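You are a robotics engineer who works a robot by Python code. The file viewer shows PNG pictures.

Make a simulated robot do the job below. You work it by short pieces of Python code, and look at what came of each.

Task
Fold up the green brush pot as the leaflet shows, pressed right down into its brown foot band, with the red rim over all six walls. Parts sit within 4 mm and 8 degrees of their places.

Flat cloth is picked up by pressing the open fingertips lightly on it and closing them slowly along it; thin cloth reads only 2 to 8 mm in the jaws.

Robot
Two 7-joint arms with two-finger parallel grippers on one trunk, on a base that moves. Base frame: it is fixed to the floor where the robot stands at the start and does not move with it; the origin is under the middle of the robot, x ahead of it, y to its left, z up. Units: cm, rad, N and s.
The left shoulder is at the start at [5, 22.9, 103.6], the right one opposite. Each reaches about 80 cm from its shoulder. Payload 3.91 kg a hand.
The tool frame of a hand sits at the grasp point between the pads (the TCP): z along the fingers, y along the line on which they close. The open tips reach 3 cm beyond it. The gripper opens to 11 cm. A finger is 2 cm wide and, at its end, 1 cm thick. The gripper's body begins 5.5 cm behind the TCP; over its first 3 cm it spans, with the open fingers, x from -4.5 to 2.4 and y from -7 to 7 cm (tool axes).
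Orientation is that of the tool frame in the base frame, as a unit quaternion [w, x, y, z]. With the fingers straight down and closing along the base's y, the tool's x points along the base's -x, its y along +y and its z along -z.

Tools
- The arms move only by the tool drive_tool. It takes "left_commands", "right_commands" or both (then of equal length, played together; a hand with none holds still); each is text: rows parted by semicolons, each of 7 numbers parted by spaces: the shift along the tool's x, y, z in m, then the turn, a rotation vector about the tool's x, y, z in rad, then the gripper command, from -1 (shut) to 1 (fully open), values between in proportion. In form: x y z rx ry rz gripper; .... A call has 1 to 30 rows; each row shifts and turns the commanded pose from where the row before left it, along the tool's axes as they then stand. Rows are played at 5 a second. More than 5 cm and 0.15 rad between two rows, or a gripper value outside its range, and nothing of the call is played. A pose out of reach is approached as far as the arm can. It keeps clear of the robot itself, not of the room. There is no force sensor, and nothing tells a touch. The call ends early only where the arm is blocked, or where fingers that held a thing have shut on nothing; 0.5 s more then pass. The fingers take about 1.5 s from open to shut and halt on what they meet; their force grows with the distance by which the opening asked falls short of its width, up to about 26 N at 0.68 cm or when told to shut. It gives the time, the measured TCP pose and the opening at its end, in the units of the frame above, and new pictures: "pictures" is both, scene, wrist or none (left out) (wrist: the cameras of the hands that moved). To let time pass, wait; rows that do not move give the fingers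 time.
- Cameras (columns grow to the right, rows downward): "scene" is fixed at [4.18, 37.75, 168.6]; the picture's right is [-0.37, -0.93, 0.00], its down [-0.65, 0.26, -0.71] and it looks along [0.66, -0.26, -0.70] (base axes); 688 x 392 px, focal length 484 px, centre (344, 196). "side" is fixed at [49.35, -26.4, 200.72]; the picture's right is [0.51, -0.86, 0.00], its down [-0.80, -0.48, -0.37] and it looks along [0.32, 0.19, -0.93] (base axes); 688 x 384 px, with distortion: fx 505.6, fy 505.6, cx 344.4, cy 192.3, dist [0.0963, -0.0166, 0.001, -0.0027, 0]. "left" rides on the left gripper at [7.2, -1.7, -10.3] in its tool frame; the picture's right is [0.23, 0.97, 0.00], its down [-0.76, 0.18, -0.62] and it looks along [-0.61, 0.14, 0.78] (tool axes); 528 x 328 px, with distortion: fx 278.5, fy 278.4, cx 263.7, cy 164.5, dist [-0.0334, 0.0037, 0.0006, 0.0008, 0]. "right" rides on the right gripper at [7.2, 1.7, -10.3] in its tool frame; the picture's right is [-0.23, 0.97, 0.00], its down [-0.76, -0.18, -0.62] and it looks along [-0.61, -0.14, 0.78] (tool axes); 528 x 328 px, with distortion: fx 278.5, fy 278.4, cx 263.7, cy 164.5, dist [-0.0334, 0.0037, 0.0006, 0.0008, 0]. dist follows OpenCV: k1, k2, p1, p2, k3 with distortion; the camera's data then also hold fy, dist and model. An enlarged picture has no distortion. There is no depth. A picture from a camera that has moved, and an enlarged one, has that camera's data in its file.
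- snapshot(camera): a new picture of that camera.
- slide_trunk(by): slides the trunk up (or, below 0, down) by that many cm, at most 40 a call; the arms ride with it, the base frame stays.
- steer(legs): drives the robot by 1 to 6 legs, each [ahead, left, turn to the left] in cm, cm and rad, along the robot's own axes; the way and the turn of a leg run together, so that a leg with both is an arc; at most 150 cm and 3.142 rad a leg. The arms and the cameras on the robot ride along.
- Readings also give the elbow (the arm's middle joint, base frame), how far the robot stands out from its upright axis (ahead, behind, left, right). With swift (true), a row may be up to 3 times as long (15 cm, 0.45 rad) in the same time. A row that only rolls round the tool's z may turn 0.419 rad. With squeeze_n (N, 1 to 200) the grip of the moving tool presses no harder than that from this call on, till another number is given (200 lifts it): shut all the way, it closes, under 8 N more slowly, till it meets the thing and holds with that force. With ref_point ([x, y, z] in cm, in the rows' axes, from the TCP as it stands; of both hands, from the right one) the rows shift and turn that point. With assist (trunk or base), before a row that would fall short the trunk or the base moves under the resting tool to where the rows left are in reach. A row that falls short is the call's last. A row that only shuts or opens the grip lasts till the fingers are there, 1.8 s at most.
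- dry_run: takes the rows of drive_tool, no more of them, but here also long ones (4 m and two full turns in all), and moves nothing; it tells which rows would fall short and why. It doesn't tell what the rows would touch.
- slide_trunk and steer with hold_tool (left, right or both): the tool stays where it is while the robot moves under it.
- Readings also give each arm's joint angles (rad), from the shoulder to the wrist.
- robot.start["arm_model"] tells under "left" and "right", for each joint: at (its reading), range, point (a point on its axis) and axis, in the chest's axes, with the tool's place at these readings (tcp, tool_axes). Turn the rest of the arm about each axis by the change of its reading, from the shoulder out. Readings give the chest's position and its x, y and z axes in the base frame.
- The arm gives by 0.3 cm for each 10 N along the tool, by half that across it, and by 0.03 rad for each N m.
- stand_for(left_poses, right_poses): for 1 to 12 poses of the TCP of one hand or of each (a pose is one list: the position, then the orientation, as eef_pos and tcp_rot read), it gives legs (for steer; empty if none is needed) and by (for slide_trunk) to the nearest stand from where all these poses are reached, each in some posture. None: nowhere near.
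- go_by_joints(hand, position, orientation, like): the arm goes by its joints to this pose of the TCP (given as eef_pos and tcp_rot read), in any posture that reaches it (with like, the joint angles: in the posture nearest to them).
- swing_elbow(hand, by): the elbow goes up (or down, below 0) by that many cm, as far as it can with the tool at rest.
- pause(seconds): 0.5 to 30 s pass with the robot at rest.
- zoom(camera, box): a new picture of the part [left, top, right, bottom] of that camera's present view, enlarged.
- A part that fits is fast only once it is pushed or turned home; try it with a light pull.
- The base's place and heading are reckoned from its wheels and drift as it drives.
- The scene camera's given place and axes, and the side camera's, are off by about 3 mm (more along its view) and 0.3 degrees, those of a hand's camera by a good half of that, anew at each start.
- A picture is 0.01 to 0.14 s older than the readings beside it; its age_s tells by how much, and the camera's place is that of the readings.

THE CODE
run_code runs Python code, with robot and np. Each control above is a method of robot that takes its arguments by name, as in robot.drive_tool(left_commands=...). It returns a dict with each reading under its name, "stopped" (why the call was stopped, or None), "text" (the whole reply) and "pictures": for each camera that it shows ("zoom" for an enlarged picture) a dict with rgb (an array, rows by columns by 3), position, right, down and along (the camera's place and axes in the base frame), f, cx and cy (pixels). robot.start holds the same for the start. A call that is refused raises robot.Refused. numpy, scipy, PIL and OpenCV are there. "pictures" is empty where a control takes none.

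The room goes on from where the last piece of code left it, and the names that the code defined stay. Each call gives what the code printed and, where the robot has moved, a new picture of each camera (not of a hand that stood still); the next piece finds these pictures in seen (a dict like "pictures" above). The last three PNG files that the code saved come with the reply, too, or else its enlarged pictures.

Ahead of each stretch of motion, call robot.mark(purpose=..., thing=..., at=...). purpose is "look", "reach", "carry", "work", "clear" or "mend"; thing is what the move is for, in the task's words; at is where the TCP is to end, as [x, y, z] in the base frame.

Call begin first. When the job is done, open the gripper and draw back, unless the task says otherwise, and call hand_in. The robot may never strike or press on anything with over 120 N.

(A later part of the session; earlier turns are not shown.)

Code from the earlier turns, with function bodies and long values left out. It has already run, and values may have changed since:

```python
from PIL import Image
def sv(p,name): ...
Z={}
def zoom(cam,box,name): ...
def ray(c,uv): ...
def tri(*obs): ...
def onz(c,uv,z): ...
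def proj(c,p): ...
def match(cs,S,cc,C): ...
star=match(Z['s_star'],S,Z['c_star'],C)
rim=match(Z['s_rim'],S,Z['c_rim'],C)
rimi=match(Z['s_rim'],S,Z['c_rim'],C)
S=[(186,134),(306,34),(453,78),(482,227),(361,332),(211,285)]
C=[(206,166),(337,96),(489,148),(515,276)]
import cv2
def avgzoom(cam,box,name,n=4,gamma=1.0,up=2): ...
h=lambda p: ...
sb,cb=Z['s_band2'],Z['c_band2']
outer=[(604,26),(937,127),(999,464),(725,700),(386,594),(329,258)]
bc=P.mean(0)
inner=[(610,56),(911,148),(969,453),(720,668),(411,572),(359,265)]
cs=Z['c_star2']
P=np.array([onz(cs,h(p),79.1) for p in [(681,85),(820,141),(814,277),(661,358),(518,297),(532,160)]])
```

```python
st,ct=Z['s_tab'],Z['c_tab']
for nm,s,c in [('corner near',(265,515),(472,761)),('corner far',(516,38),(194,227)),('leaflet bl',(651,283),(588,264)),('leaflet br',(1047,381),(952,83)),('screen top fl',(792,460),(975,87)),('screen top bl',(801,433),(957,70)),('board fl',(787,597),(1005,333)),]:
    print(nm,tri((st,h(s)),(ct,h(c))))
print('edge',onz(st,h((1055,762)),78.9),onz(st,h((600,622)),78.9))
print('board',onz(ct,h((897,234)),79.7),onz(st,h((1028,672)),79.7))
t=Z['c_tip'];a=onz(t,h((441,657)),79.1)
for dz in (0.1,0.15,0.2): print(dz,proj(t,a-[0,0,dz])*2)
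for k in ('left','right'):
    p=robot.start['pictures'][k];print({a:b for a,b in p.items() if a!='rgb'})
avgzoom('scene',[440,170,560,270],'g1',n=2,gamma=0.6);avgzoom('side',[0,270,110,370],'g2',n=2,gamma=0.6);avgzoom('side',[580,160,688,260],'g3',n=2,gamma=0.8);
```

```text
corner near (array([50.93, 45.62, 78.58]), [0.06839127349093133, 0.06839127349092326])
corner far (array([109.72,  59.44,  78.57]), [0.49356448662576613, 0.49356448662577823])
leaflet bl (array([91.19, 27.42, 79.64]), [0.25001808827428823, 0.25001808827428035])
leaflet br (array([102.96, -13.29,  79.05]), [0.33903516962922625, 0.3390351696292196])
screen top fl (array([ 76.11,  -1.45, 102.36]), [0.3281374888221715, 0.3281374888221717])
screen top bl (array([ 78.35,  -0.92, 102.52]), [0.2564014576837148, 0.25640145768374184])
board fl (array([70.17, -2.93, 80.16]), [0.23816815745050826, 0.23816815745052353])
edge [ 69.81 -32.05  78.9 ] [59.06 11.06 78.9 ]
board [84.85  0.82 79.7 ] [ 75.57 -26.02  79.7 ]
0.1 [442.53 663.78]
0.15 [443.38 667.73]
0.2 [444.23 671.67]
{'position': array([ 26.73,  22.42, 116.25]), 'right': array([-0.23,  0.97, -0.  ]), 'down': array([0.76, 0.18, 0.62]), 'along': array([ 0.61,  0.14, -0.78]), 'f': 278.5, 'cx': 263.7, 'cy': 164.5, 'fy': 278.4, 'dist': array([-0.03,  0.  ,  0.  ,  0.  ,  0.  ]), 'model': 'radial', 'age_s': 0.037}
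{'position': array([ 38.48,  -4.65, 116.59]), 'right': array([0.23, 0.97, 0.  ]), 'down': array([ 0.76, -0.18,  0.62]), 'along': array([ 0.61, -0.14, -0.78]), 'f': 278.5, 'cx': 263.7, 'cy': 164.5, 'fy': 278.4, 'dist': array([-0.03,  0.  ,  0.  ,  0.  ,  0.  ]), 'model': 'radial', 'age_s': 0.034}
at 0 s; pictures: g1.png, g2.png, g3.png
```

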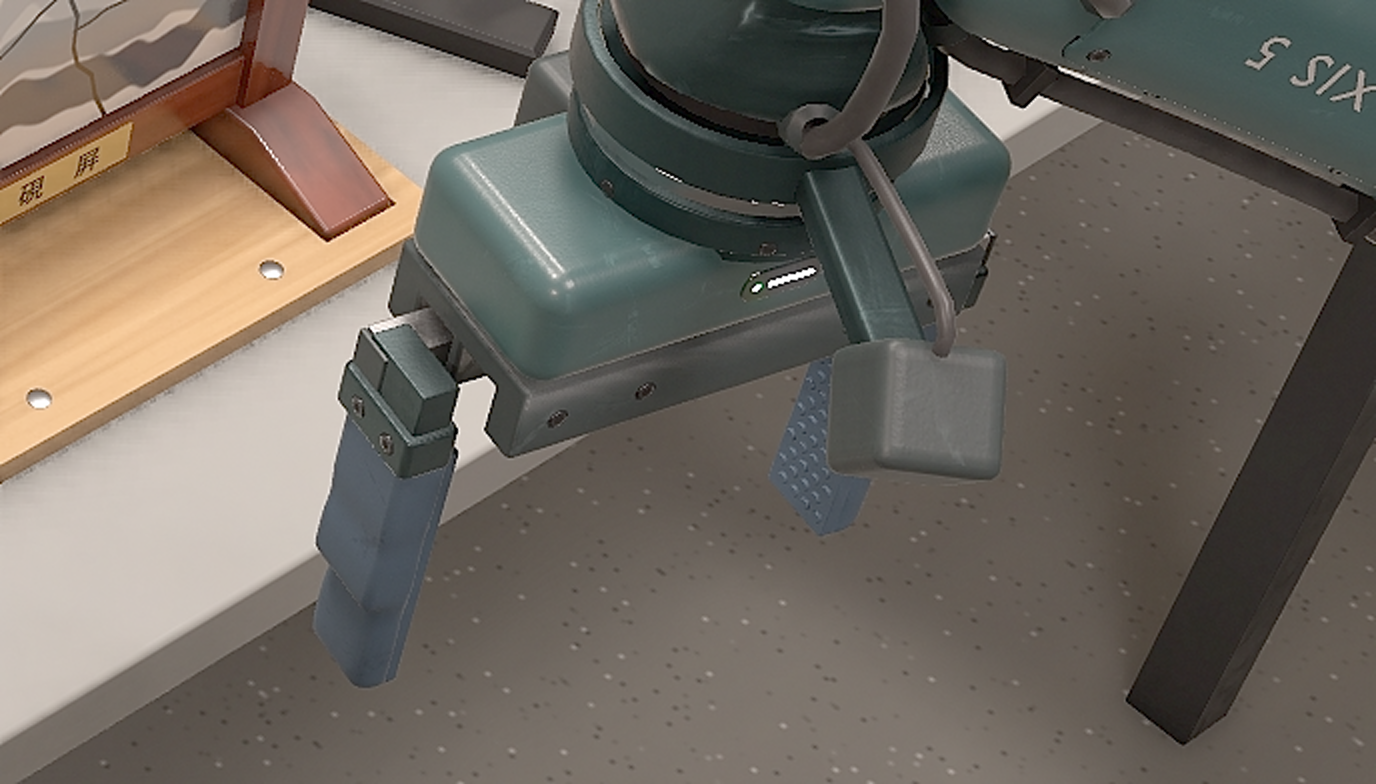

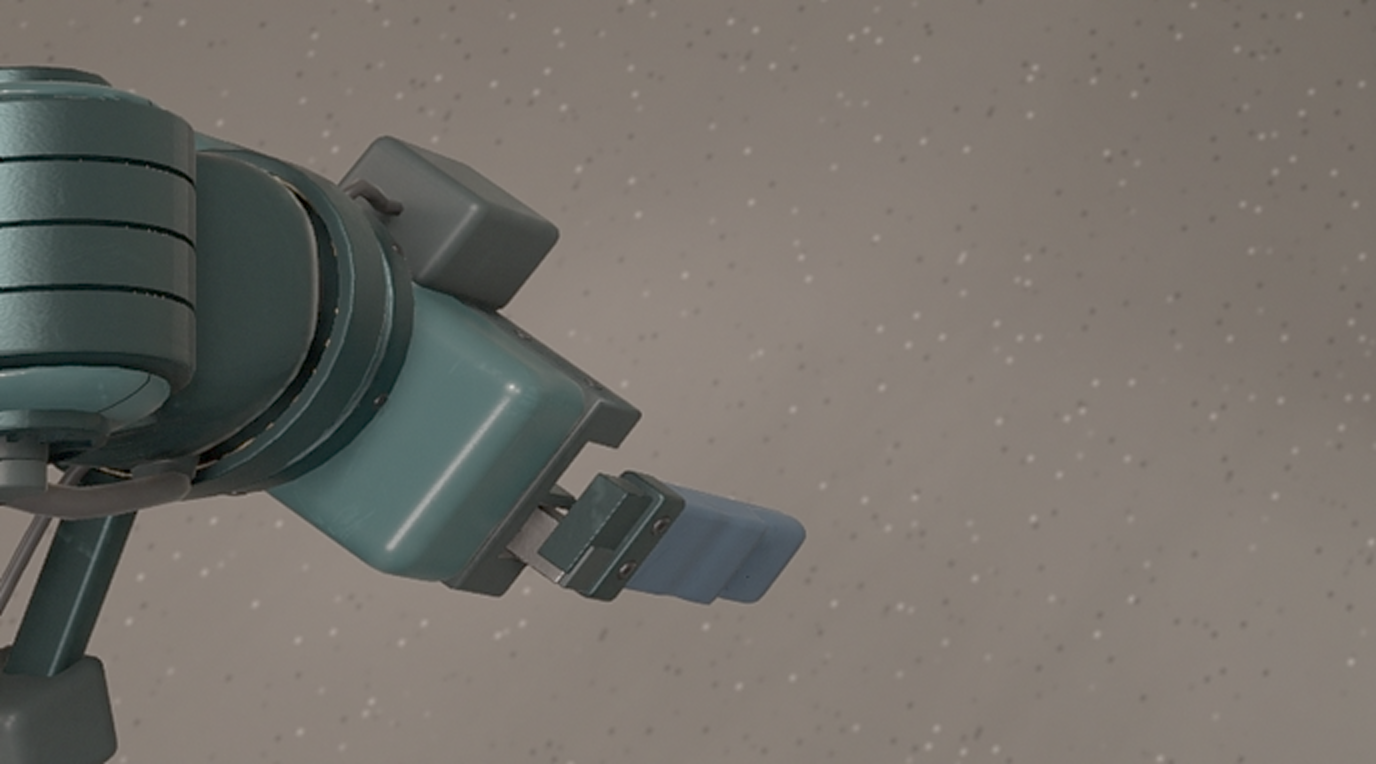

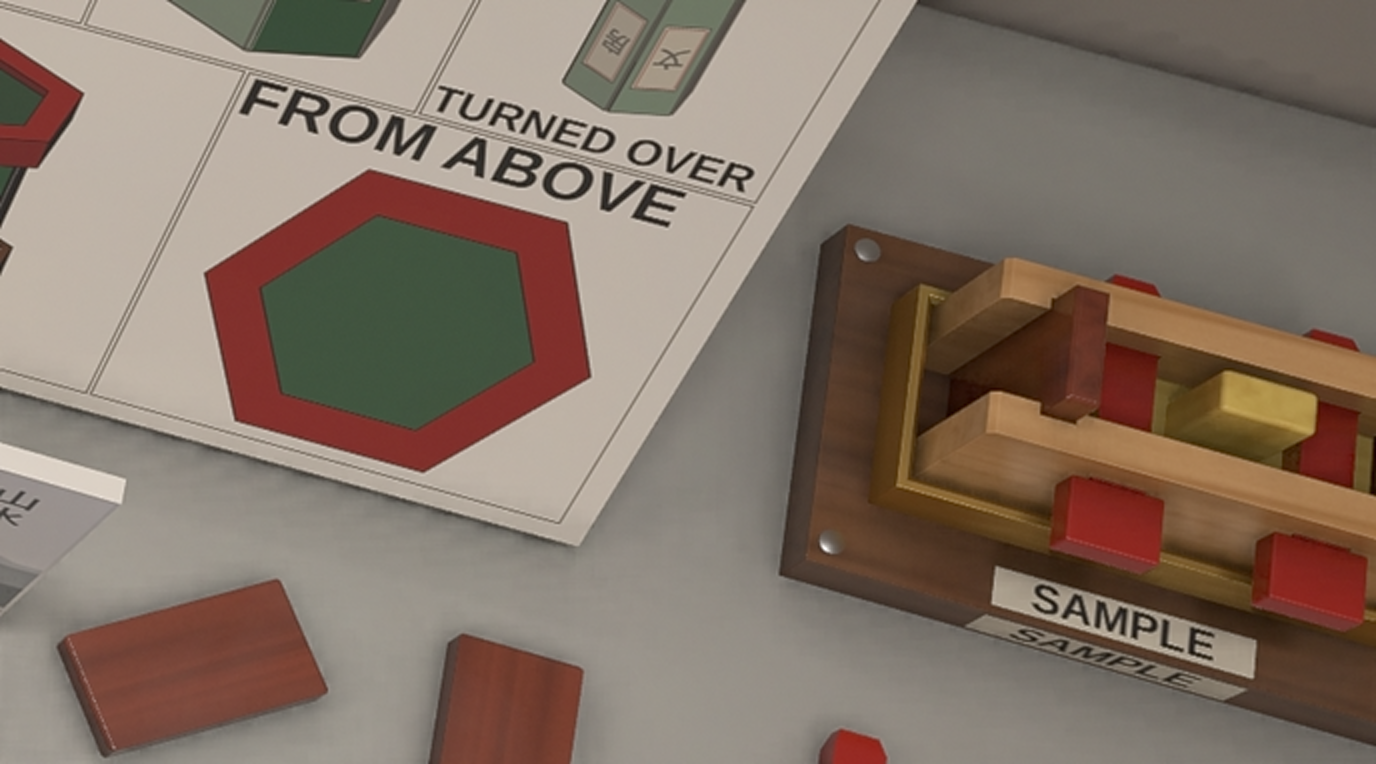

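```python
from scipy.spatial.transform import Rotation as Rot, Slerp
def q2R(q): return Rot.from_quat([q[1],q[2],q[3],q[0]])
def R2q(R): x,y,z,w=R.as_quat(); return [float(w),float(x),float(y),float(z)]
R0=q2R([0,0,1,0])
def ori(yaw,pitch=0,roll=0):
    # pitch>0: fingers point ahead (wrist toward the robot); roll about tool x
    return Rot.from_euler('z',yaw,degrees=True)*Rot.from_euler('y',-pitch,degrees=True)*R0*Rot.from_euler('x',roll,degrees=True)
print(ori(0,20).as_matrix())
last=robot.start
cmd={s:[np.array(last[s+'_eef_pos'],float),q2R(last[s+'_tcp_rot']),11.0] for s in ('left','right')}
g=lambda o:float(np.clip(o/5.5-1,-1,1))
def rows(s,poses):
    p,R,_=cmd[s];out=[]
    for p2,R2,o in poses:
        d=R.inv().apply(np.array(p2)-p)/100;r=(R.inv()*R2).as_rotvec()
        out.append(' '.join('%.6f'%v for v in [*d,*r,g(o)]));p,R=np.array(p2,float),R2
    return '; '.join(out)
def seg(a,b,n,ease=True,via=None):
    sl=Slerp([0,1],Rot.concatenate([a[1],b[1]]));out=[]
    for i in range(1,n+1):
        t=i/n
        if ease: t=0.35*t+0.65*(3*t*t-2*t**3)
        pts=[np.array(a[0],float)]+[np.array(v,float) for v in (via or [])]+[np.array(b[0],float)]
        while len(pts)>1: pts=[(1-t)*u+t*v for u,v in zip(pts,pts[1:])]
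        out.append([pts[0],sl(min(t,1)),a[2]+(b[2]-a[2])*t])
    return out
def report(r,sides=('left','right')):
    print('stopped',r['stopped'],'clock',r['clock'],'chest',r['chest position'])
    for s in sides:
        p=np.array(r[s+'_eef_pos']);R=q2R(r[s+'_tcp_rot'])
        print(s,p,'err',p-cmd[s][0],'roterr',np.degrees((R*cmd[s][1].inv()).as_rotvec()),'open',r[s+'_opening'],'elbow',r[s+'_elbow'],'q',r[s+'_joint angles'])
def play(left=None,right=None,dry=False,**kw):
    global last
    P={s:list(v) for s,v in (('left',left),('right',right)) if v}
    n=max(len(v) for v in P.values())
    for v in P.values(): v+= [v[-1]]*(n-len(v))
    a={s+'_commands':rows(s,v) for s,v in P.items()}
    if dry: r=robot.dry_run(**a);print(r['text']);return r
    r=robot.drive_tool(**a,**kw);last=r
    for s,v in P.items(): cmd[s]=[np.array(v[-1][0],float),v[-1][1],v[-1][2]]
    report(r,P.keys())
    if r['stopped']: print(r['text'])
    return r
def sync(r,sides=('left','right')):
    for s in sides: cmd[s][0]=np.array(r[s+'_eef_pos'],float);cmd[s][1]=q2R(r[s+'_tcp_rot'])
print('leg',onz(st,h((543,654)),0))
rp=np.array(last['right_eef_pos']);lp=np.array(last['left_eef_pos'])
print('body',onz(Z['g1'],h((512,457)),rp[2]+5.5)-rp,onz(Z['g1'],h((975,306)),rp[2]+5.5)-rp)
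print('body L',onz(Z['g2'],h((641,415)),lp[2]+5.5)-lp,onz(Z['g2'],h((502,596)),lp[2]+5.5)-lp,'tip',onz(Z['g2'],h((805,530)),lp[2]-3)-lp,onz(Z['g2'],h((758,600)),lp[2]-3)-lp)
Lp=[[67.9,39.7,81.9]+R2q(ori(-46.6)),[63.5,19,84]+R2q(ori(-46.6)),[84.9,9.4,82]+R2q(ori(8.6)),[84.9,9.4,95]+R2q(ori(8.6)),[68,14.3,93]+R2q(ori(-16.6))]
Rp=[[68.7,4.7,82]+R2q(ori(-16.6,20)),[68,14.3,83]+R2q(ori(-16.6)),[68,14.3,97]+R2q(ori(43.4))]
print(robot.stand_for(left_poses=Lp,right_poses=Rp)['text'])
print(repr(last['left_eef_pos']),repr(last['left_tcp_rot']))
avgzoom('right',[300,60,460,210],'r0',n=2,gamma=0.7);avgzoom('left',[230,110,400,230],'l0',n=2,gamma=0.7);
```

```text
[[-0.94  0.    0.34]
 [ 0.    1.    0.  ]
 [-0.34  0.   -0.94]]
leg [56.73 39.97  0.  ]
body [-2.11  5.89  5.5 ] [-2.04 -5.37  5.5 ]
body L [ 2.53 -5.39  5.5 ] [-1.95 -5.41  5.5 ] tip [ 1.27 -6.29 -3.  ] [-0.54 -6.41 -3.  ]
legs: [[37.5, -7.5, 0.0], [0.0, 0.0, 0.262]]
by: 0.0
[33.91, 24.13, 105.95] [0.0, 0.0, 1.0, 0.0]
at 0 s; pictures: scene, side, r0.png, l0.png
```

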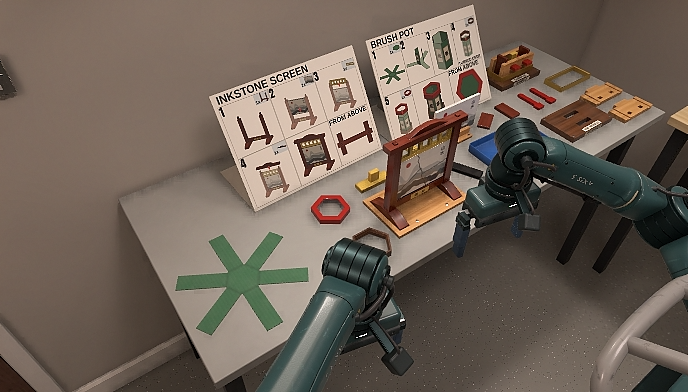

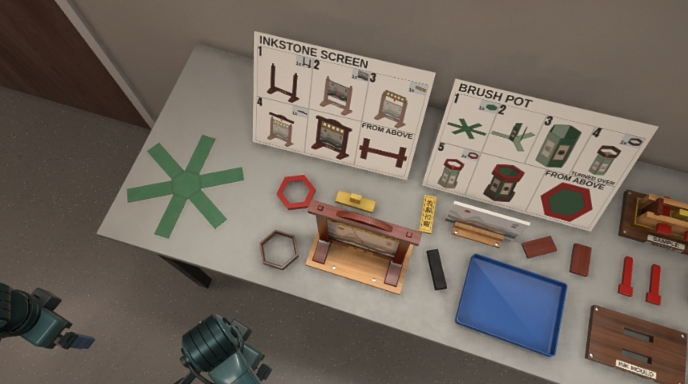

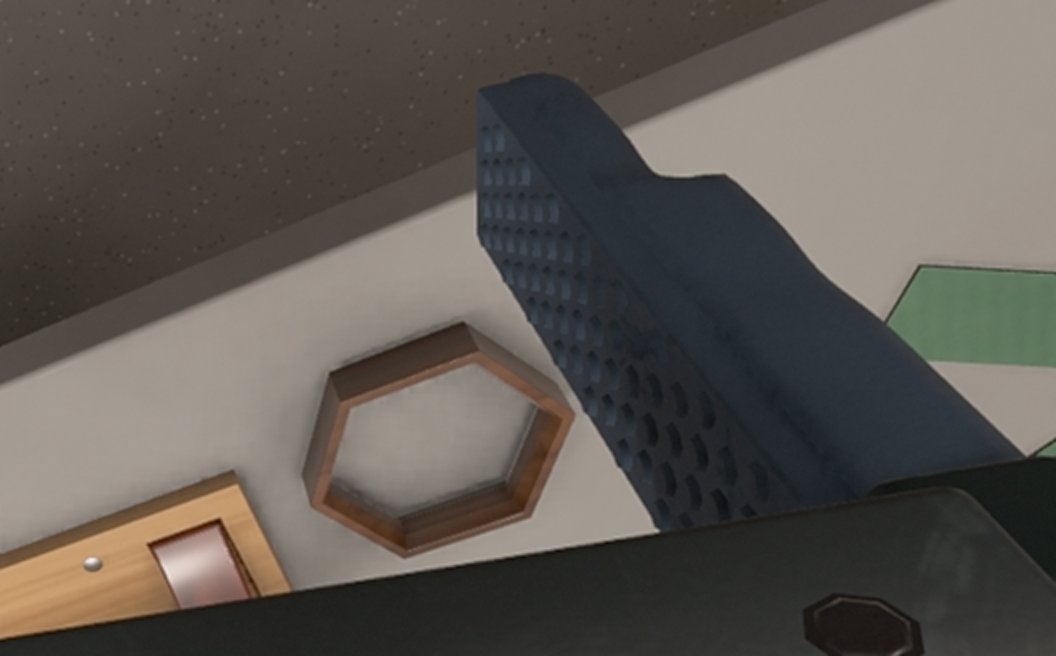

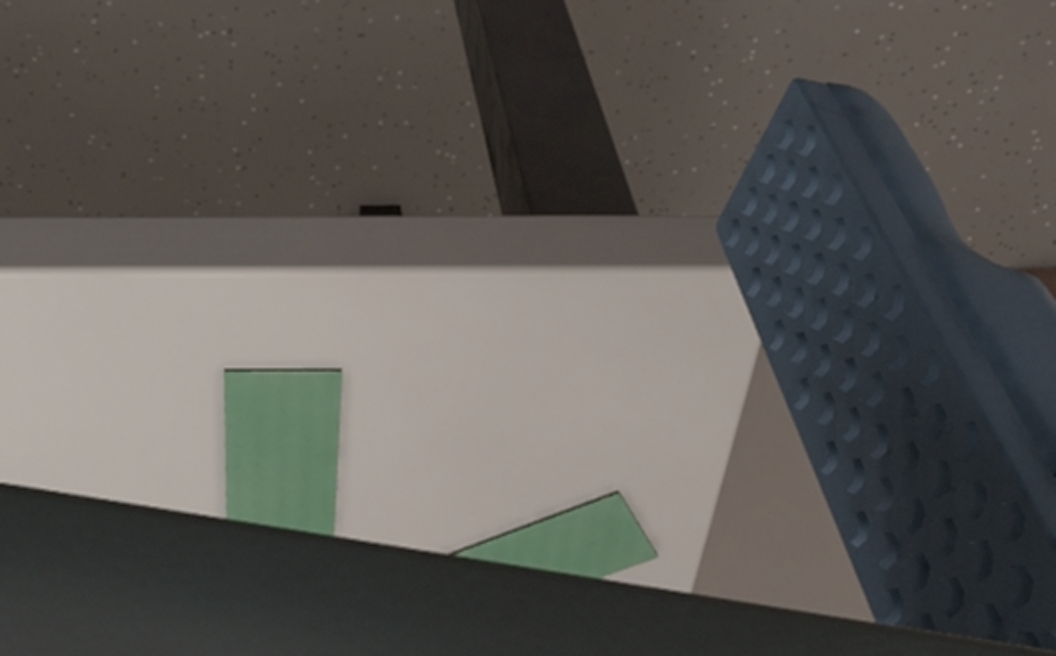

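```python
print([onz(Z['l0'],h(p),79.05) for p in [(225,372),(341,372),(619,494),(658,556)]])
P=np.array([onz(Z['r0'],h(p),80.9) for p in [(341,402),(478,352),(575,414),(531,516),(406,558),(311,505)]]);print(P,P.mean(0),np.linalg.norm(P-P.mean(0),axis=1))
print(onz(Z['r0'],h((919,266)),79.05))
print('tips',onz(Z['r0'],h((478,90)),rp[2]-3)-rp,onz(Z['r0'],h((478,238)),rp[2]-3)-rp,onz(Z['l0'],h((795,78)),lp[2]-3)-lp,onz(Z['l0'],h((716,228)),lp[2]-3)-lp)
AM=robot.start['arm_model']
def fk(s,q):
    m=AM[s];R=np.eye(3);t=np.zeros(3);pts=[]
    for i in range(7):
        p=np.array(m['point'][i]);pts.append(R@p+t)
        Ri=Rot.from_rotvec(np.array(m['axis'][i])*(q[i]-m['at'][i])).as_matrix()
        t=t+R@(p-Ri@p);R=R@Ri
    return R@np.array(m['tcp'])+t,R@np.array(m['tool_axes']).T,pts
from scipy.optimize import least_squares
def ik(s,p,R,q0,stand):
    Rs=Rot.from_euler('z',stand[2],degrees=True);o=np.array([stand[0],stand[1],stand[3]])
    pl=Rs.inv().apply(np.array(p)-o);Rl=(Rs.inv()*R).as_matrix();rg=np.array(AM[s]['range'])
    def f(q):
        a,b,_=fk(s,q);return np.r_[a-pl,30*Rot.from_matrix(b@Rl.T).as_rotvec(),0.1*(q-q0)]
    r=least_squares(f,np.clip(q0,rg[:,0]+.03,rg[:,1]-.03),bounds=(rg[:,0]+.02,rg[:,1]-.02),max_nfev=40)
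    return r.x,np.linalg.norm(r.fun[:6]),Rs.apply(fk(s,r.x)[2][3])+o
for stand in [(28,4,0,103.6),(30,4,8,103.6),(30,4,8,113.6)]:
    print(stand)
    for s,L in (('left',Lp),('right',Rp)):
        q=np.array(AM[s]['at'])
        for l in L:
            q,e,el=ik(s,l[:3],q2R(l[3:]),q,stand);print(' ',s,l[:3],q,round(e,2),el)
```

```text
[array([58.76, 29.15, 79.05]), array([57.89, 32.85, 79.05]), array([61.17, 43.87, 79.05]), array([63.87, 46.47, 79.05])]
[[66.24  1.01 80.9 ]
 [65.13  5.9  80.9 ]
 [68.76  9.42 80.9 ]
 [73.59  8.   80.9 ]
 [74.79  3.1  80.9 ]
 [71.03 -0.46 80.9 ]] [69.92  4.5  80.9 ] [5.07 5.   5.06 5.07 5.06 5.08]
[66.31 21.71 79.05]
tips [-0.95  5.49 -3.  ] [ 0.99  5.5  -3.  ] [-0.89  5.43 -3.  ] [ 1.03  5.43 -3.  ]
(28, 4, 0, 103.6)
  left [67.9, 39.7, 81.9] [-0.83  2.06  0.54  2.11 -1.57  1.14 -2.98] 5.43 [ 45.57  53.78 112.8 ]
  left [63.5, 19, 84] [-0.96  2.51  0.86  2.19 -1.32  1.05 -2.64] 0.0 [ 54.96  43.9  117.52]
  left [84.9, 9.4, 82] [-1.13  2.55  0.99  1.71 -1.26  1.01 -2.03] 13.06 [ 57.54  42.91 113.91]
  left [84.9, 9.4, 95] [-1.13  2.55  1.28  1.6  -1.22  1.33 -2.05] 11.1 [ 57.45  42.71 114.44]
  left [68, 14.3, 93] [-1.13  2.55  1.33  1.93 -1.23  1.46 -2.15] 0.29 [ 57.41  42.69 114.54]
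  right [68.7, 4.7, 82] [ 1.44  0.21 -1.57  1.88 -2.03  1.72 -1.21] 0.0 [ 63.45 -23.5   99.57]
  right [68, 14.3, 83] [ 1.38 -0.06 -1.42  1.45 -1.78  1.71 -1.37] 0.0 [ 63.36 -15.17  98.21]
  right [68, 14.3, 97] [ 1.62 -0.11 -1.23  1.37 -1.59  1.91 -2.42] 0.0 [ 63.53 -13.68 105.93]
(30, 4, 8, 103.6)
  left [67.9, 39.7, 81.9] [-1.04  2.18  0.79  2.07 -1.57  1.17 -2.98] 5.49 [ 45.19  54.1  112.01]
  left [63.5, 19, 84] [-1.13  2.55  1.09  2.16 -1.38  1.17 -2.65] 1.02 [ 53.83  46.57 114.08]
  left [84.9, 9.4, 82] [-1.13  2.55  1.05  1.82 -1.29  0.97 -2.04] 17.44 [ 53.84  46.59 114.02]
  left [84.9, 9.4, 95] [-1.13  2.55  1.32  1.72 -1.23  1.25 -2.05] 15.54 [ 53.75  46.42 114.51]
  left [68, 14.3, 93] [-1.13  2.55  1.37  2.01 -1.23  1.39 -2.22] 4.37 [ 53.72  46.39 114.6 ]
  right [68.7, 4.7, 82] [ 1.4   0.36 -1.54  2.06 -2.02  1.8  -1.06] 0.0 [ 68.42 -22.9   98.74]
  right [68, 14.3, 83] [ 1.35  0.12 -1.39  1.67 -1.78  1.74 -1.2 ] 0.0 [ 68.43 -15.39  97.22]
  right [68, 14.3, 97] [ 1.58  0.06 -1.19  1.58 -1.55  1.95 -2.23] 0.0 [ 68.86 -13.56 104.72]
(30, 4, 8, 113.6)
  left [67.9, 39.7, 81.9] [-1.06  2.47  0.36  1.95 -1.57  0.64 -2.98] 3.55 [ 51.44  49.03 124.05]
  left [63.5, 19, 84] [-1.13  2.55  0.78  2.2  -1.58  0.86 -2.63] 5.27 [ 53.81  46.87 123.54]
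  left [84.9, 9.4, 82] [-1.13  2.55  0.87  1.88 -1.35  0.77 -2.02] 20.97 [ 53.83  46.77 123.69]
  left [84.9, 9.4, 95] [-1.13  2.55  1.11  1.8  -1.28  1.04 -2.04] 16.72 [ 53.83  46.55 124.13]
  left [68, 14.3, 93] [-1.13  2.55  1.09  2.09 -1.36  1.1  -2.2 ] 6.21 [ 53.83  46.57 124.08]
  right [68.7, 4.7, 82] [ 1.21  0.36 -1.67  1.96 -2.28  1.66 -1.07] 0.0 [ 66.86 -23.04 102.91]
  right [68, 14.3, 83] [ 1.17  0.12 -1.49  1.59 -1.97  1.61 -1.26] 0.0 [ 66.68 -15.74 101.55]
  right [68, 14.3, 97] [ 1.42  0.11 -1.33  1.66 -1.71  1.8  -2.23] 0.0 [ 68.76 -15.01 109.34]
at 0 s; pictures: none, as the robot has not moved
```

```python
Lp=[[66,41,97]+R2q(ori(-46.6)),[67.9,39.7,81.9]+R2q(ori(-46.6)),[63.5,19,84]+R2q(ori(-46.6)),[84.9,9.4,82]+R2q(ori(-51.4)),[82,10,98]+R2q(ori(-51.4)),[68,14.3,93]+R2q(ori(-76.6)),[68,14.3,93]+R2q(ori(-16.6))]
Rp=[[64,6,95]+R2q(ori(-16.6,20)),[68.7,4.7,82]+R2q(ori(-16.6,20)),[68,14.3,83]+R2q(ori(-16.6)),[68,14.3,97]+R2q(ori(-16.6)),[68,14.3,97]+R2q(ori(43.4))]
rng=np.random.default_rng(0)
stand=(28,3,0,103.6)
rg=np.array(AM['left']['range'])
for i in range(25):
    q,e,el=ik('left',Lp[0][:3],q2R(Lp[0][3:]),rng.uniform(rg[:,0],rg[:,1]),stand)
    if e<0.1: print(q,el)
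for s,L,q in (('left',Lp,np.array([1.9,0.8,-1.7,2.0,-1.5,1.6,2.5])),('left',Lp,np.array([1.9,0.8,-1.7,2.0,1.5,-1.6,0])),('right',Rp,np.array(AM['right']['at']))):
    for l in L:
        q,e,el=ik(s,l[:3],q2R(l[3:]),q,stand);print(' ',s,l[:3],q,round(e,2),el)
```

```text
[ 2.74  1.21 -2.55  1.92 -1.2   1.61  2.86] [ 39.22  54.5  114.03]
[ 2.73 -0.11  2.53  1.92 -2.75 -0.98 -1.58] [ 46.87  23.57 131.3 ]
[ 2.45 -0.38  2.18  1.92 -2.32 -1.2  -1.94] [ 52.54  15.88 125.58]
[-0.58  1.87  0.83  1.92 -1.26  1.7   2.89] [ 39.84  55.13 111.58]
[ 1.47  1.31 -1.04  1.92 -1.44  1.99  2.95] [ 42.7   55.41 103.63]
[ 1.47  1.31 -1.04  1.92  1.7  -1.99 -0.19] [ 42.7   55.41 103.63]
[ 1.47  1.31 -1.04  1.92  1.7  -1.99 -0.19] [ 42.7   55.41 103.63]
[-0.16  2.25  0.13  1.92  2.19 -1.31 -0.45] [ 38.06  49.89 122.68]
[-0.35  1.96  0.53  1.92 -1.18  1.58  2.84] [ 39.02  54.2  114.91]
[ 1.47  1.31 -1.04  1.92  1.7  -1.99 -0.19] [ 42.7   55.41 103.63]
[ 1.47  1.31 -1.04  1.92  1.7  -1.99 -0.19] [ 42.7   55.41 103.63]
[ 1.47  1.31 -1.04  1.92  1.7  -1.99 -0.19] [ 42.7   55.41 103.63]
[ 2.74  1.21 -2.55  1.92 -1.2   1.61  2.86] [ 39.21  54.5  114.03]
[-1.01  1.81  1.35  1.92  1.8  -1.82 -0.22] [ 40.96  55.6  108.03]
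[ 2.74 -0.1   2.55  1.92  0.36  0.97  1.58] [ 46.58  24.06 131.48]
  left [66, 41, 97] [ 2.01  1.34 -1.66  1.92 -1.36  1.85  2.93] 0.0 [ 41.23  55.63 107.28]
  left [67.9, 39.7, 81.9] [ 1.73  1.32 -1.84  1.95 -1.58  1.45  2.95] 0.0 [ 42.56  55.44 104.61]
  left [63.5, 19, 84] [ 2.34  0.51 -2.55  1.96 -0.82  0.94  2.98] 8.0 [ 53.97  39.96 121.7 ]
  left [84.9, 9.4, 82] [ 1.93  0.02 -2.44  1.07 -0.75  1.1   2.91] 0.0 [ 62.54  25.36 113.21]
  left [82, 10, 98] [ 2.24  0.1  -2.35  1.16 -0.66  1.36  2.92] 0.0 [ 58.1   27.58 121.83]
  left [68, 14.3, 93] [ 2.44  0.41 -2.34  1.94 -0.87  1.08  2.84] 0.0 [ 52.82  36.82 124.89]
  left [68, 14.3, 93] [ 2.41  0.33 -2.55  1.6  -0.4   1.15  2.98] 15.37 [ 54.14  34.89 124.51]
  left [66, 41, 97] [ 1.99  1.34 -1.64  1.92  1.78 -1.86 -0.21] 0.0 [ 41.29  55.63 107.13]
  left [67.9, 39.7, 81.9] [ 1.71  1.32 -1.82  1.95  1.56 -1.45 -0.19] 0.0 [ 42.54  55.45 104.43]
  left [63.5, 19, 84] [ 1.72  0.84 -1.76  2.2   1.61 -1.45  0.54] 0.0 [ 55.02  47.63 106.5 ]
  left [84.9, 9.4, 82] [ 1.59  0.21 -1.71  1.07  1.66 -1.46 -0.05] 0.0 [ 63.72  30.51 104.05]
  left [82, 10, 98] [ 1.85  0.27 -1.6   1.16  1.8  -1.72  0.01] 0.0 [ 62.26  32.11 112.01]
  left [68, 14.3, 93] [ 1.81  0.64 -1.57  1.94  1.8  -1.63 -0.03] 0.0 [ 58.41  42.7  109.69]
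  left [68, 14.3, 93] [ 1.87  0.63 -1.65  1.94  1.83 -1.58  1.01] 0.0 [ 58.02  42.65 111.25]
  right [64, 6, 95] [ 1.73  0.11 -1.4   1.92 -1.67  1.87 -1.08] 0.0 [ 63.6  -21.35 108.71]
  right [68.7, 4.7, 82] [ 1.53  0.18 -1.65  1.86 -1.96  1.64 -1.17] 0.0 [ 63.83 -23.4  102.06]
  right [68, 14.3, 83] [ 1.45 -0.08 -1.49  1.42 -1.7   1.64 -1.36] 0.0 [ 63.53 -15.38 100.12]
  right [68, 14.3, 97] [ 1.68 -0.12 -1.3   1.33 -1.52  1.85 -1.38] 0.0 [ 63.27 -14.19 107.61]
  right [68, 14.3, 97] [ 1.68 -0.13 -1.28  1.33 -1.53  1.86 -2.42] 0.0 [ 63.28 -14.12 107.37]
at 0 s; pictures: none, as the robot has not moved
```

```python
robot.mark(purpose='reach',thing='green brush pot',at=[66.5,41.2,95])
try:
    r=robot.go_by_joints(hand='left',position=[38.5,38.2,95],orientation=R2q(ori(-46.6)),like=[1.99,1.34,-1.7,1.92,1.76,-1.78,-0.21])
    last=r;cmd['left']=[np.array([38.5,38.2,95]),ori(-46.6),11.0];report(r);print(r['text'])
except robot.Refused as e: print('refused',e)
```

```text
stopped None clock 5.1 chest [0.06, -0.11, 103.31]
left [38.41 38.25 95.01] err [-0.09  0.05  0.01] roterr [-0.05 -0.11 -0.17] open 11.0 elbow [12.97, 52.93, 106.31] q [1.925, 1.351, -1.625, 1.92, 1.747, -1.817, -0.225]
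right [ 45.72  -6.21 106.24] err [0.   0.   0.01] roterr [0. 0. 0.] open 10.97 elbow [33.88, -30.61, 111.99] q [1.834, 0.309, -1.229, 1.408, -1.368, 2.019, -1.953]
clock: 5.1
left_eef_pos: [38.41, 38.25, 95.01]
left_tcp_rot: [0.001, 0.397, 0.918, 0.0]
left_opening: 11.0
left_joint angles: [1.925, 1.351, -1.625, 1.92, 1.747, -1.817, -0.225]
left_elbow: [12.97, 52.93, 106.31]
right_eef_pos: [45.72, -6.21, 106.24]
right_tcp_rot: [0.0, 0.0, 1.0, 0.0]
right_opening: 10.97
right_joint angles: [1.834, 0.309, -1.229, 1.408, -1.368, 2.019, -1.953]
right_elbow: [33.88, -30.61, 111.99]
trunk travel left (down, up): [-25.6, 24.7]
robot x, y, heading: [0.05, -0.06, 0.003]
stands out: [50.2, 29.5, 58.9, 37.5]
chest position: [0.06, -0.11, 103.31]
chest axes: [[1.0, 0.0, 0.0], [0.0, 1.0, 0.0], [0.0, 0.0, 1.0]]
at 5 s; pictures: scene, left, side
```

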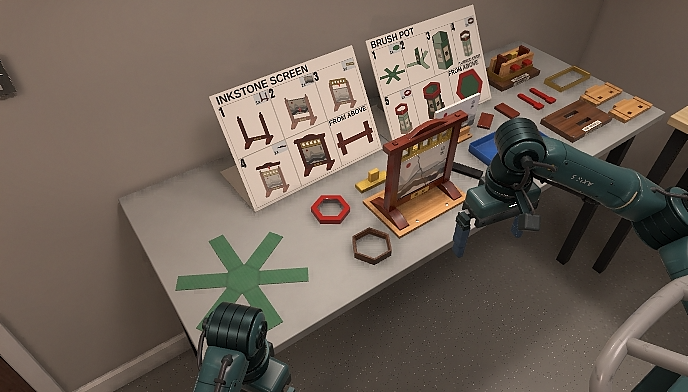

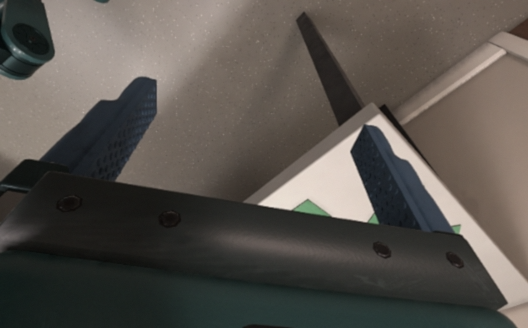

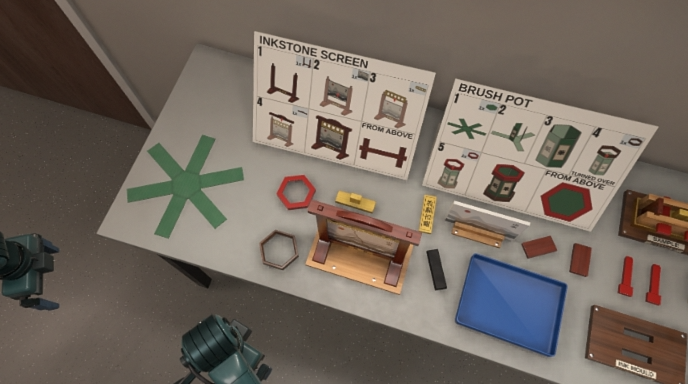

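```python
robot.mark(purpose='reach',thing='brown foot band',at=[64.7,5.95,94.7])
path=seg(cmd['right'],[np.array([36.7,2.95,94.7]),ori(-16.6,20),11.0],8)
d=play(right=path,dry=True)
r=play(right=path)
print(r['stands out'])
```

```text
every row is in reach
stopped None clock 7.1 chest [0.02, -0.08, 103.55]
right [36.68  2.76 94.79] err [-0.02 -0.19  0.09] roterr [ 0.17  0.19 -0.07] open 10.97 elbow [33.84, -25.14, 114.82] q [1.939, 0.138, -1.593, 1.904, -1.527, 1.637, -1.1]
[44.3, 29.5, 58.9, 30.5]
at 7 s; pictures: scene, right, side
```

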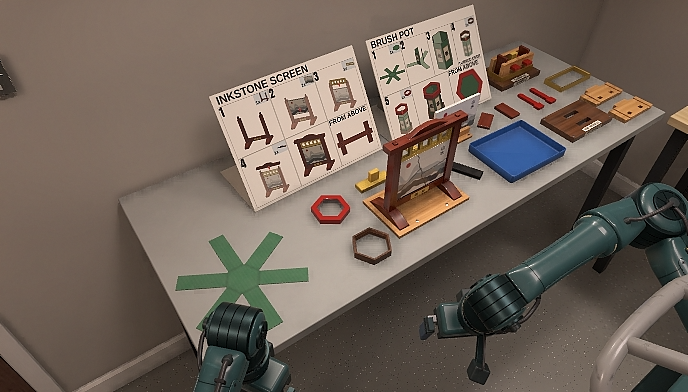

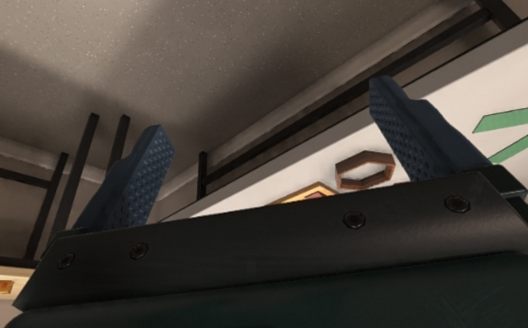

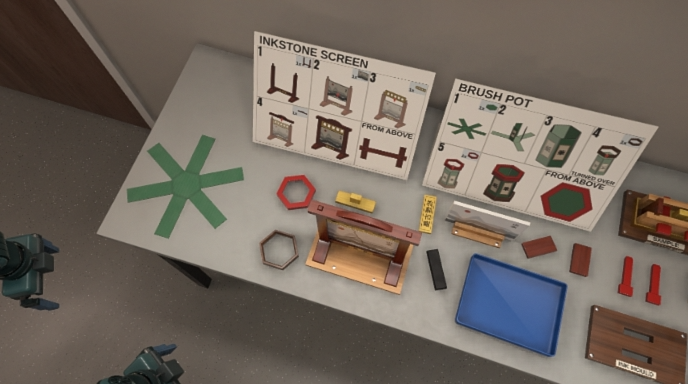

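```python
r=robot.steer(legs=[[28,3,0]]);last=r;print(r['text']);sync(r)
print({k:v for k,v in r['pictures']['scene'].items() if k!='rgb'})
```

```text
clock: 9.3
left_eef_pos: [66.03, 41.16, 95.01]
left_tcp_rot: [0.001, 0.397, 0.918, 0.0]
left_opening: 11.0
left_joint angles: [1.922, 1.351, -1.627, 1.922, 1.744, -1.812, -0.225]
left_elbow: [41.06, 55.64, 106.32]
right_eef_pos: [64.38, 5.68, 94.8]
right_tcp_rot: [0.17, 0.143, 0.975, -0.024]
right_opening: 10.97
right_joint angles: [1.937, 0.138, -1.592, 1.904, -1.525, 1.637, -1.103]
right_elbow: [61.38, -22.5, 114.6]
trunk travel left (down, up): [-25.6, 24.7]
robot x, y, heading: [27.49, 3.15, -0.002]
stands out: [44.3, 29.5, 58.9, 30.5]
chest position: [27.45, 2.96, 103.66]
chest axes: [[1.0, -0.002, -0.0001], [0.002, 1.0, 0.0001], [0.0001, -0.0001, 1.0]]
{'position': array([  4.18,  37.75, 168.6 ]), 'right': array([-0.37, -0.93,  0.  ]), 'down': array([-0.65,  0.26, -0.71]), 'along': array([ 0.66, -0.26, -0.7 ]), 'f': 484.3, 'cx': 344.0, 'cy': 196.0, 'age_s': 0.076}
at 9 s; pictures: scene, right, left, side
```

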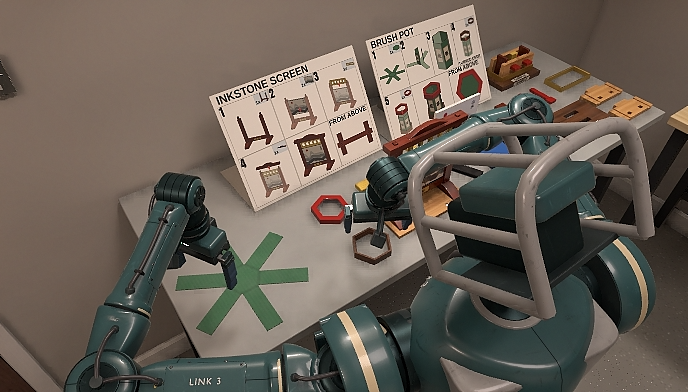

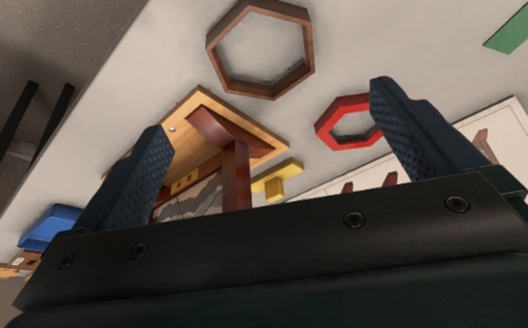

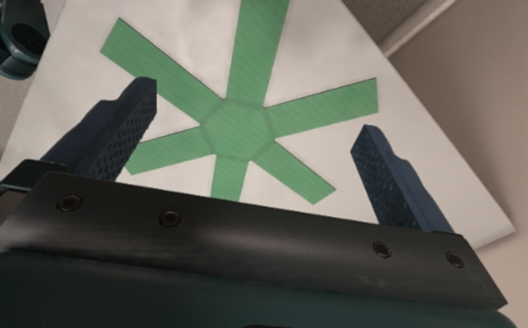

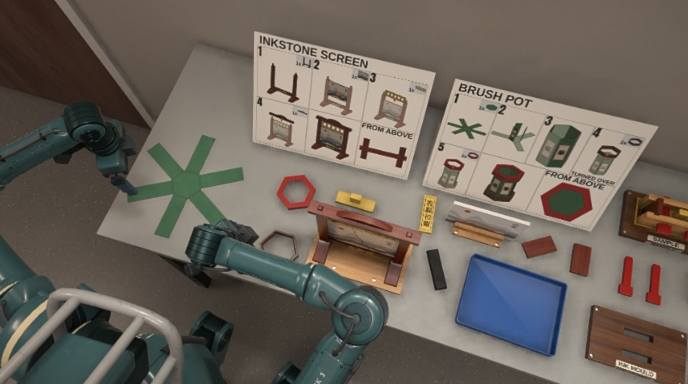

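```python
avgzoom('right',[190,0,400,160],'r1',n=2,gamma=0.7,up=3);avgzoom('left',[90,0,400,215],'l1',n=2,gamma=0.9,up=3);
```

```text
at 9 s; pictures: r1.png, l1.png
```

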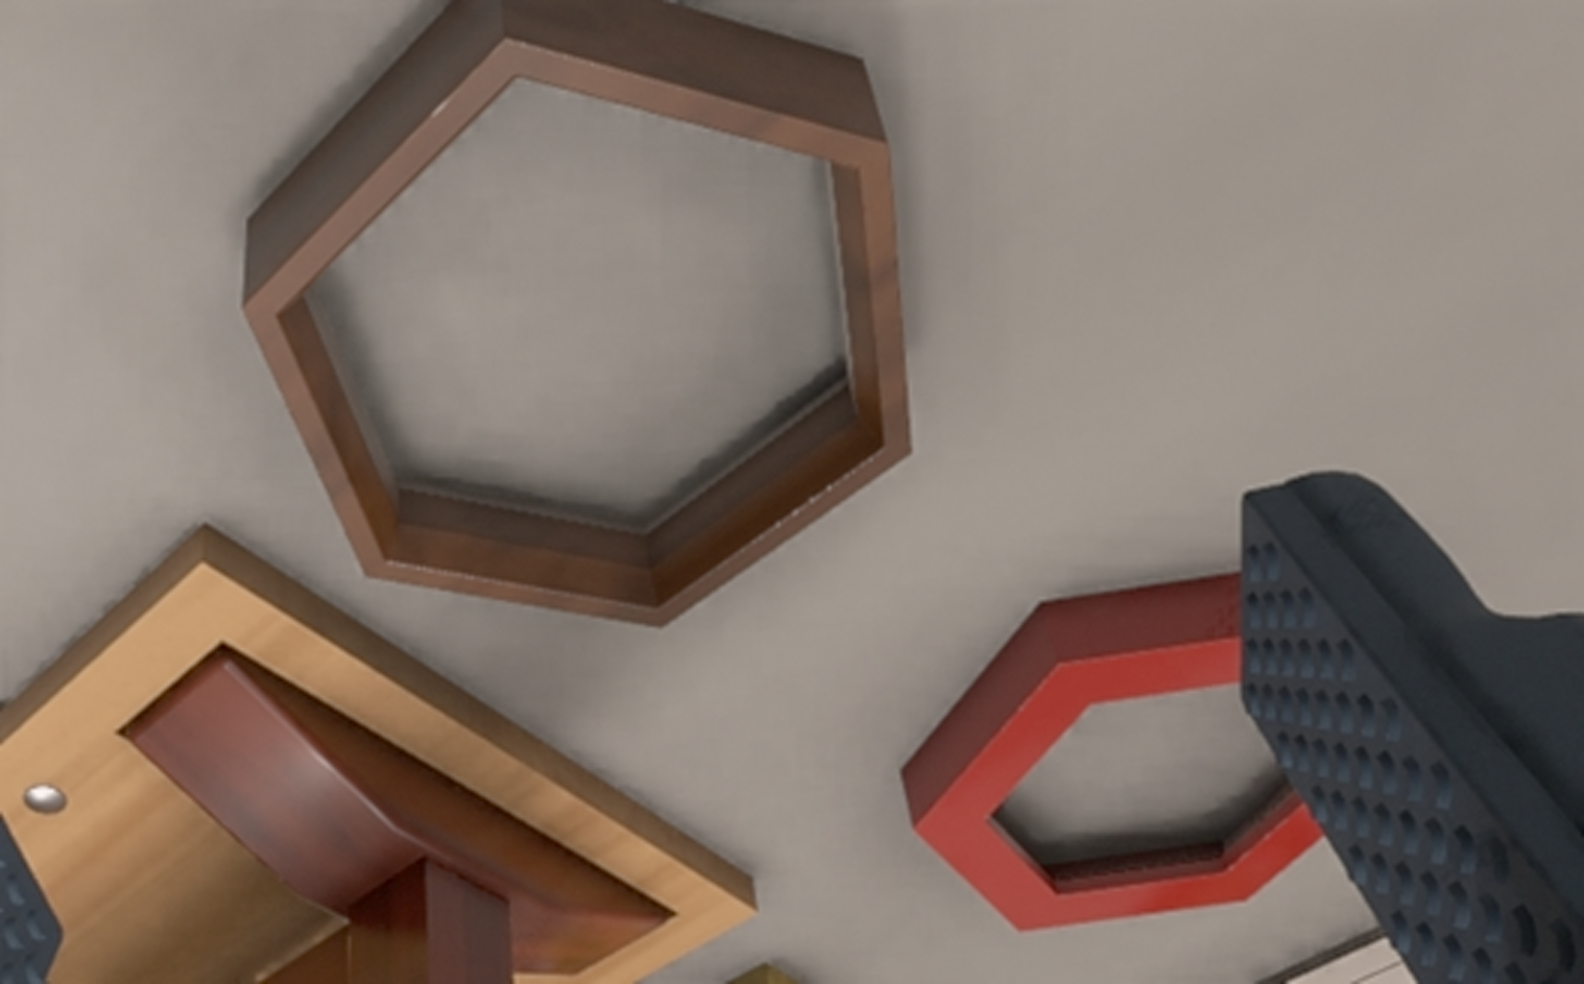

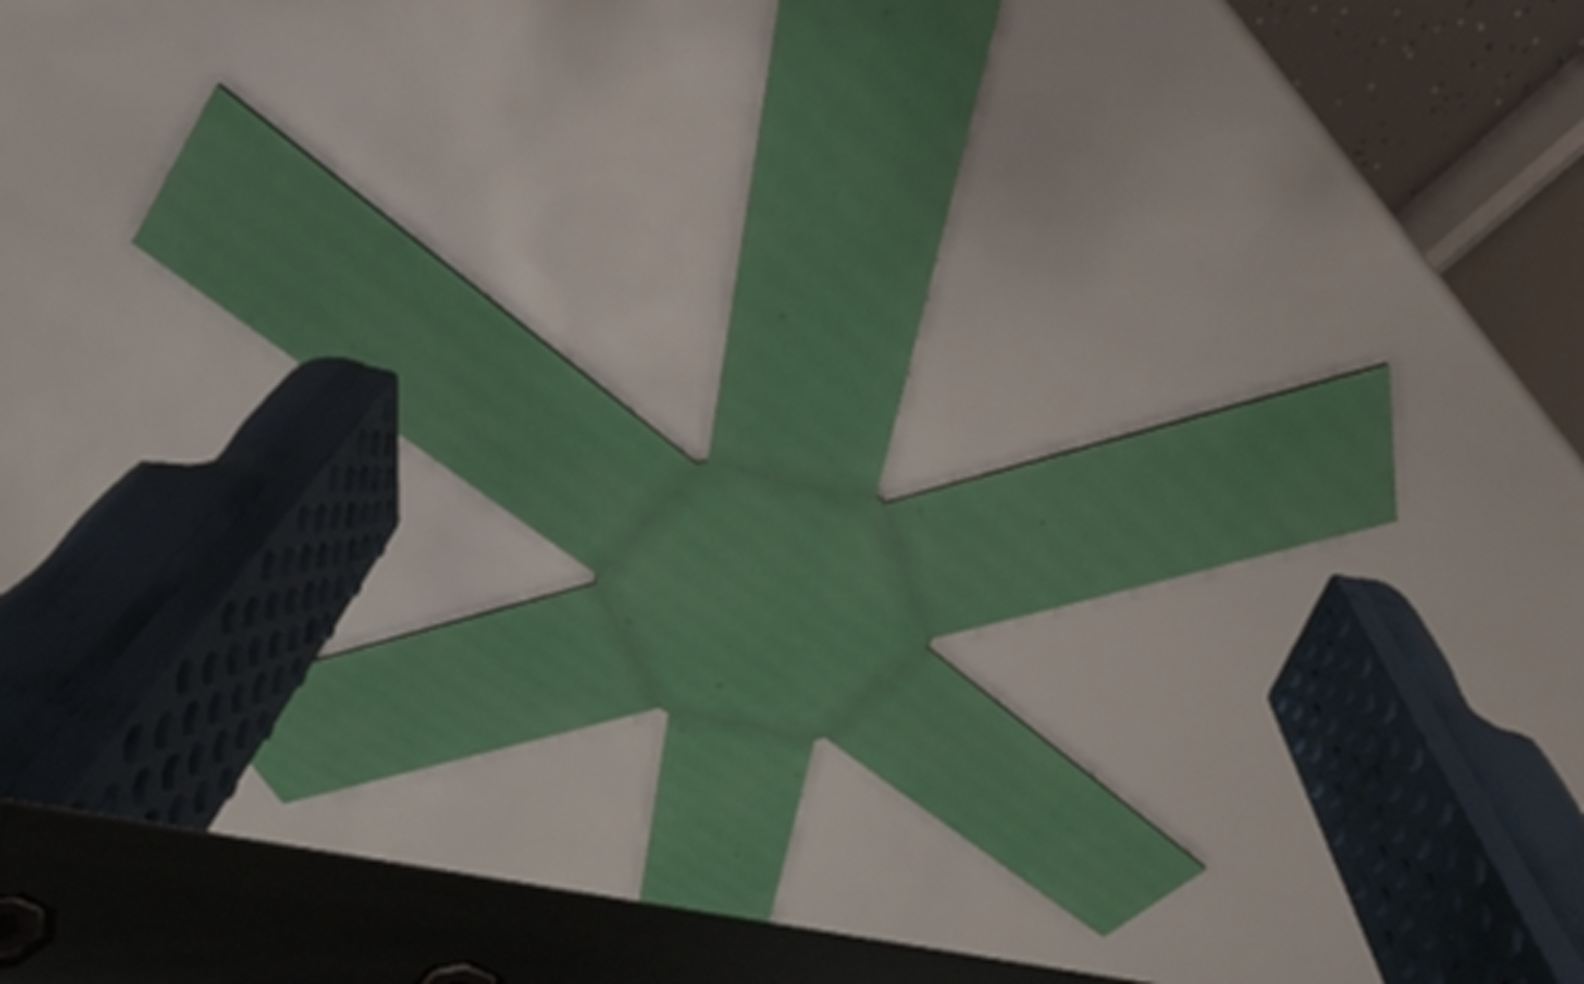

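```python
h3=lambda p:((p[0]+.5)/3-.5,(p[1]+.5)/3-.5)
U=lambda a:np.array([np.cos(np.radians(a)),np.sin(np.radians(a)),0])
def fitpts(c,uv,model,x0,fixz=False,quiet=False):
    uv=np.array(uv);model=np.array(model)
    W=lambda x:Rot.from_euler('z',x[3],degrees=True).apply(model)+[x[0],x[1],x0[2] if fixz else x[2]]
    pr=proj(c,W(x0));idx=[int(np.argmin(np.linalg.norm(pr-u,axis=1))) for u in uv]
    r=least_squares(lambda x:(proj(c,W(x))[idx]-uv).ravel(),x0)
    if not quiet: print('fit',r.x,'rms',np.sqrt(np.mean(r.fun**2)).round(2),idx)
    return r.x
HEX=lambda R,z=0:[R*U(30+60*k)+[0,0,z] for k in range(6)]
STAR=HEX(4.05)+[14.59*U(60*k)+s*1.9*U(60*k+90) for k in range(6) for s in(-1,1)]
uv=[h3(p) for p in [(506,38),(887,142),(912,451),(665,626),(366,575),(243,306)]]
b=fitpts(Z['r1'],uv,HEX(5.02),[69.7,4.4,80.9,13.4]);fitpts(Z['r1'],uv,HEX(5.02),[69.7,4.4,80.9,13.4],True)
print('board',onz(Z['r1'],h3((205,523)),78.9))
fitpts(Z['r1'],[h3(p) for p in [(1060,662),(915,827),(1022,931),(1245,899)]],HEX(5.02),[84.86,9.36,80.43,38.6],True)
uv=[h3(p) for p in [(703,462),(881,499),(930,642),(820,738),(664,709),(596,577),(219,86),(133,241),(1388,365),(1397,520),(1205,868),(1104,936),(285,802)]]
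s=fitpts(Z['l1'],uv,STAR,[72.35,34.97,79.05,13.4]);fitpts(Z['l1'],uv,STAR,[72.35,34.97,79.05,13.4],True)
```

```text
fit [69.35  4.12 81.57 13.53] rms 0.33 [2, 1, 0, 5, 4, 3]
fit [69.76  3.95 80.9  13.53] rms 2.4 [2, 1, 0, 5, 4, 3]
board [70.05 -3.83 78.9 ]
fit [ 85.26   8.83 -43.05  38.48] rms 0.98 [2, 3, 4, 5]
fit [71.5  34.07 79.57 13.19] rms 0.37 [2, 1, 0, 5, 4, 3, 12, 13, 9, 8, 7, 6, 15]
fit [71.64 33.91 79.05 13.21] rms 2.22 [2, 1, 0, 5, 4, 3, 12, 13, 9, 8, 7, 6, 15]
at 9 s; pictures: none, as the robot has not moved
```

```python
def tool(s,v): return np.array(last[s+'_eef_pos'])+q2R(last[s+'_tcp_rot']).apply(v)
def intool(s,p): return q2R(last[s+'_tcp_rot']).inv().apply(np.array(p)-last[s+'_eef_pos'])
for p in [(398,374),(399,521),(1335,575),(1268,698)]: print(intool('left',onz(Z['l1'],h3(p),92.01)))
avgzoom('side',[95,155,155,205],'sL',n=2,gamma=0.6);avgzoom('scene',[170,235,255,300],'cL',n=2,gamma=0.6);avgzoom('right',[120,50,420,190],'r2',n=2,gamma=0.6,up=3)
for k in ('sL','cL'):
    print(k,[(v,proj(Z[k],tool('left',v))*2) for v in ([1,-5.5,3],[-1,-5.5,3],[1,-6.5,3],[-1,-6.5,3],[2.25,-5.6,-5.5],[-2.25,-5.6,-5.5])])
```

```text
[ 1.02 -5.72  2.99]
[-0.8  -5.73  3.  ]
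[0.98 5.31 3.  ]
[-0.91  5.28  3.01]
sL [([1, -5.5, 3], array([723.21, 582.04])), ([-1, -5.5, 3], array([858.31, 555.41])), ([1, -6.5, 3], array([727.31, 643.03])), ([-1, -6.5, 3], array([862.82, 616.23])), ([2.25, -5.6, -5.5], array([393.27, 380.36])), ([-2.25, -5.6, -5.5], array([720.06, 316.8 ]))]
cL [([1, -5.5, 3], array([913.5 , 643.15])), ([-1, -5.5, 3], array([986.07, 547.72])), ([1, -6.5, 3], array([966.89, 666.03])), ([-1, -6.5, 3], array([1038.96,  569.98])), ([2.25, -5.6, -5.5], array([773.64, 372.26])), ([-2.25, -5.6, -5.5], array([951.23, 153.78]))]
at 9 s; pictures: sL.png, cL.png, r2.png
```

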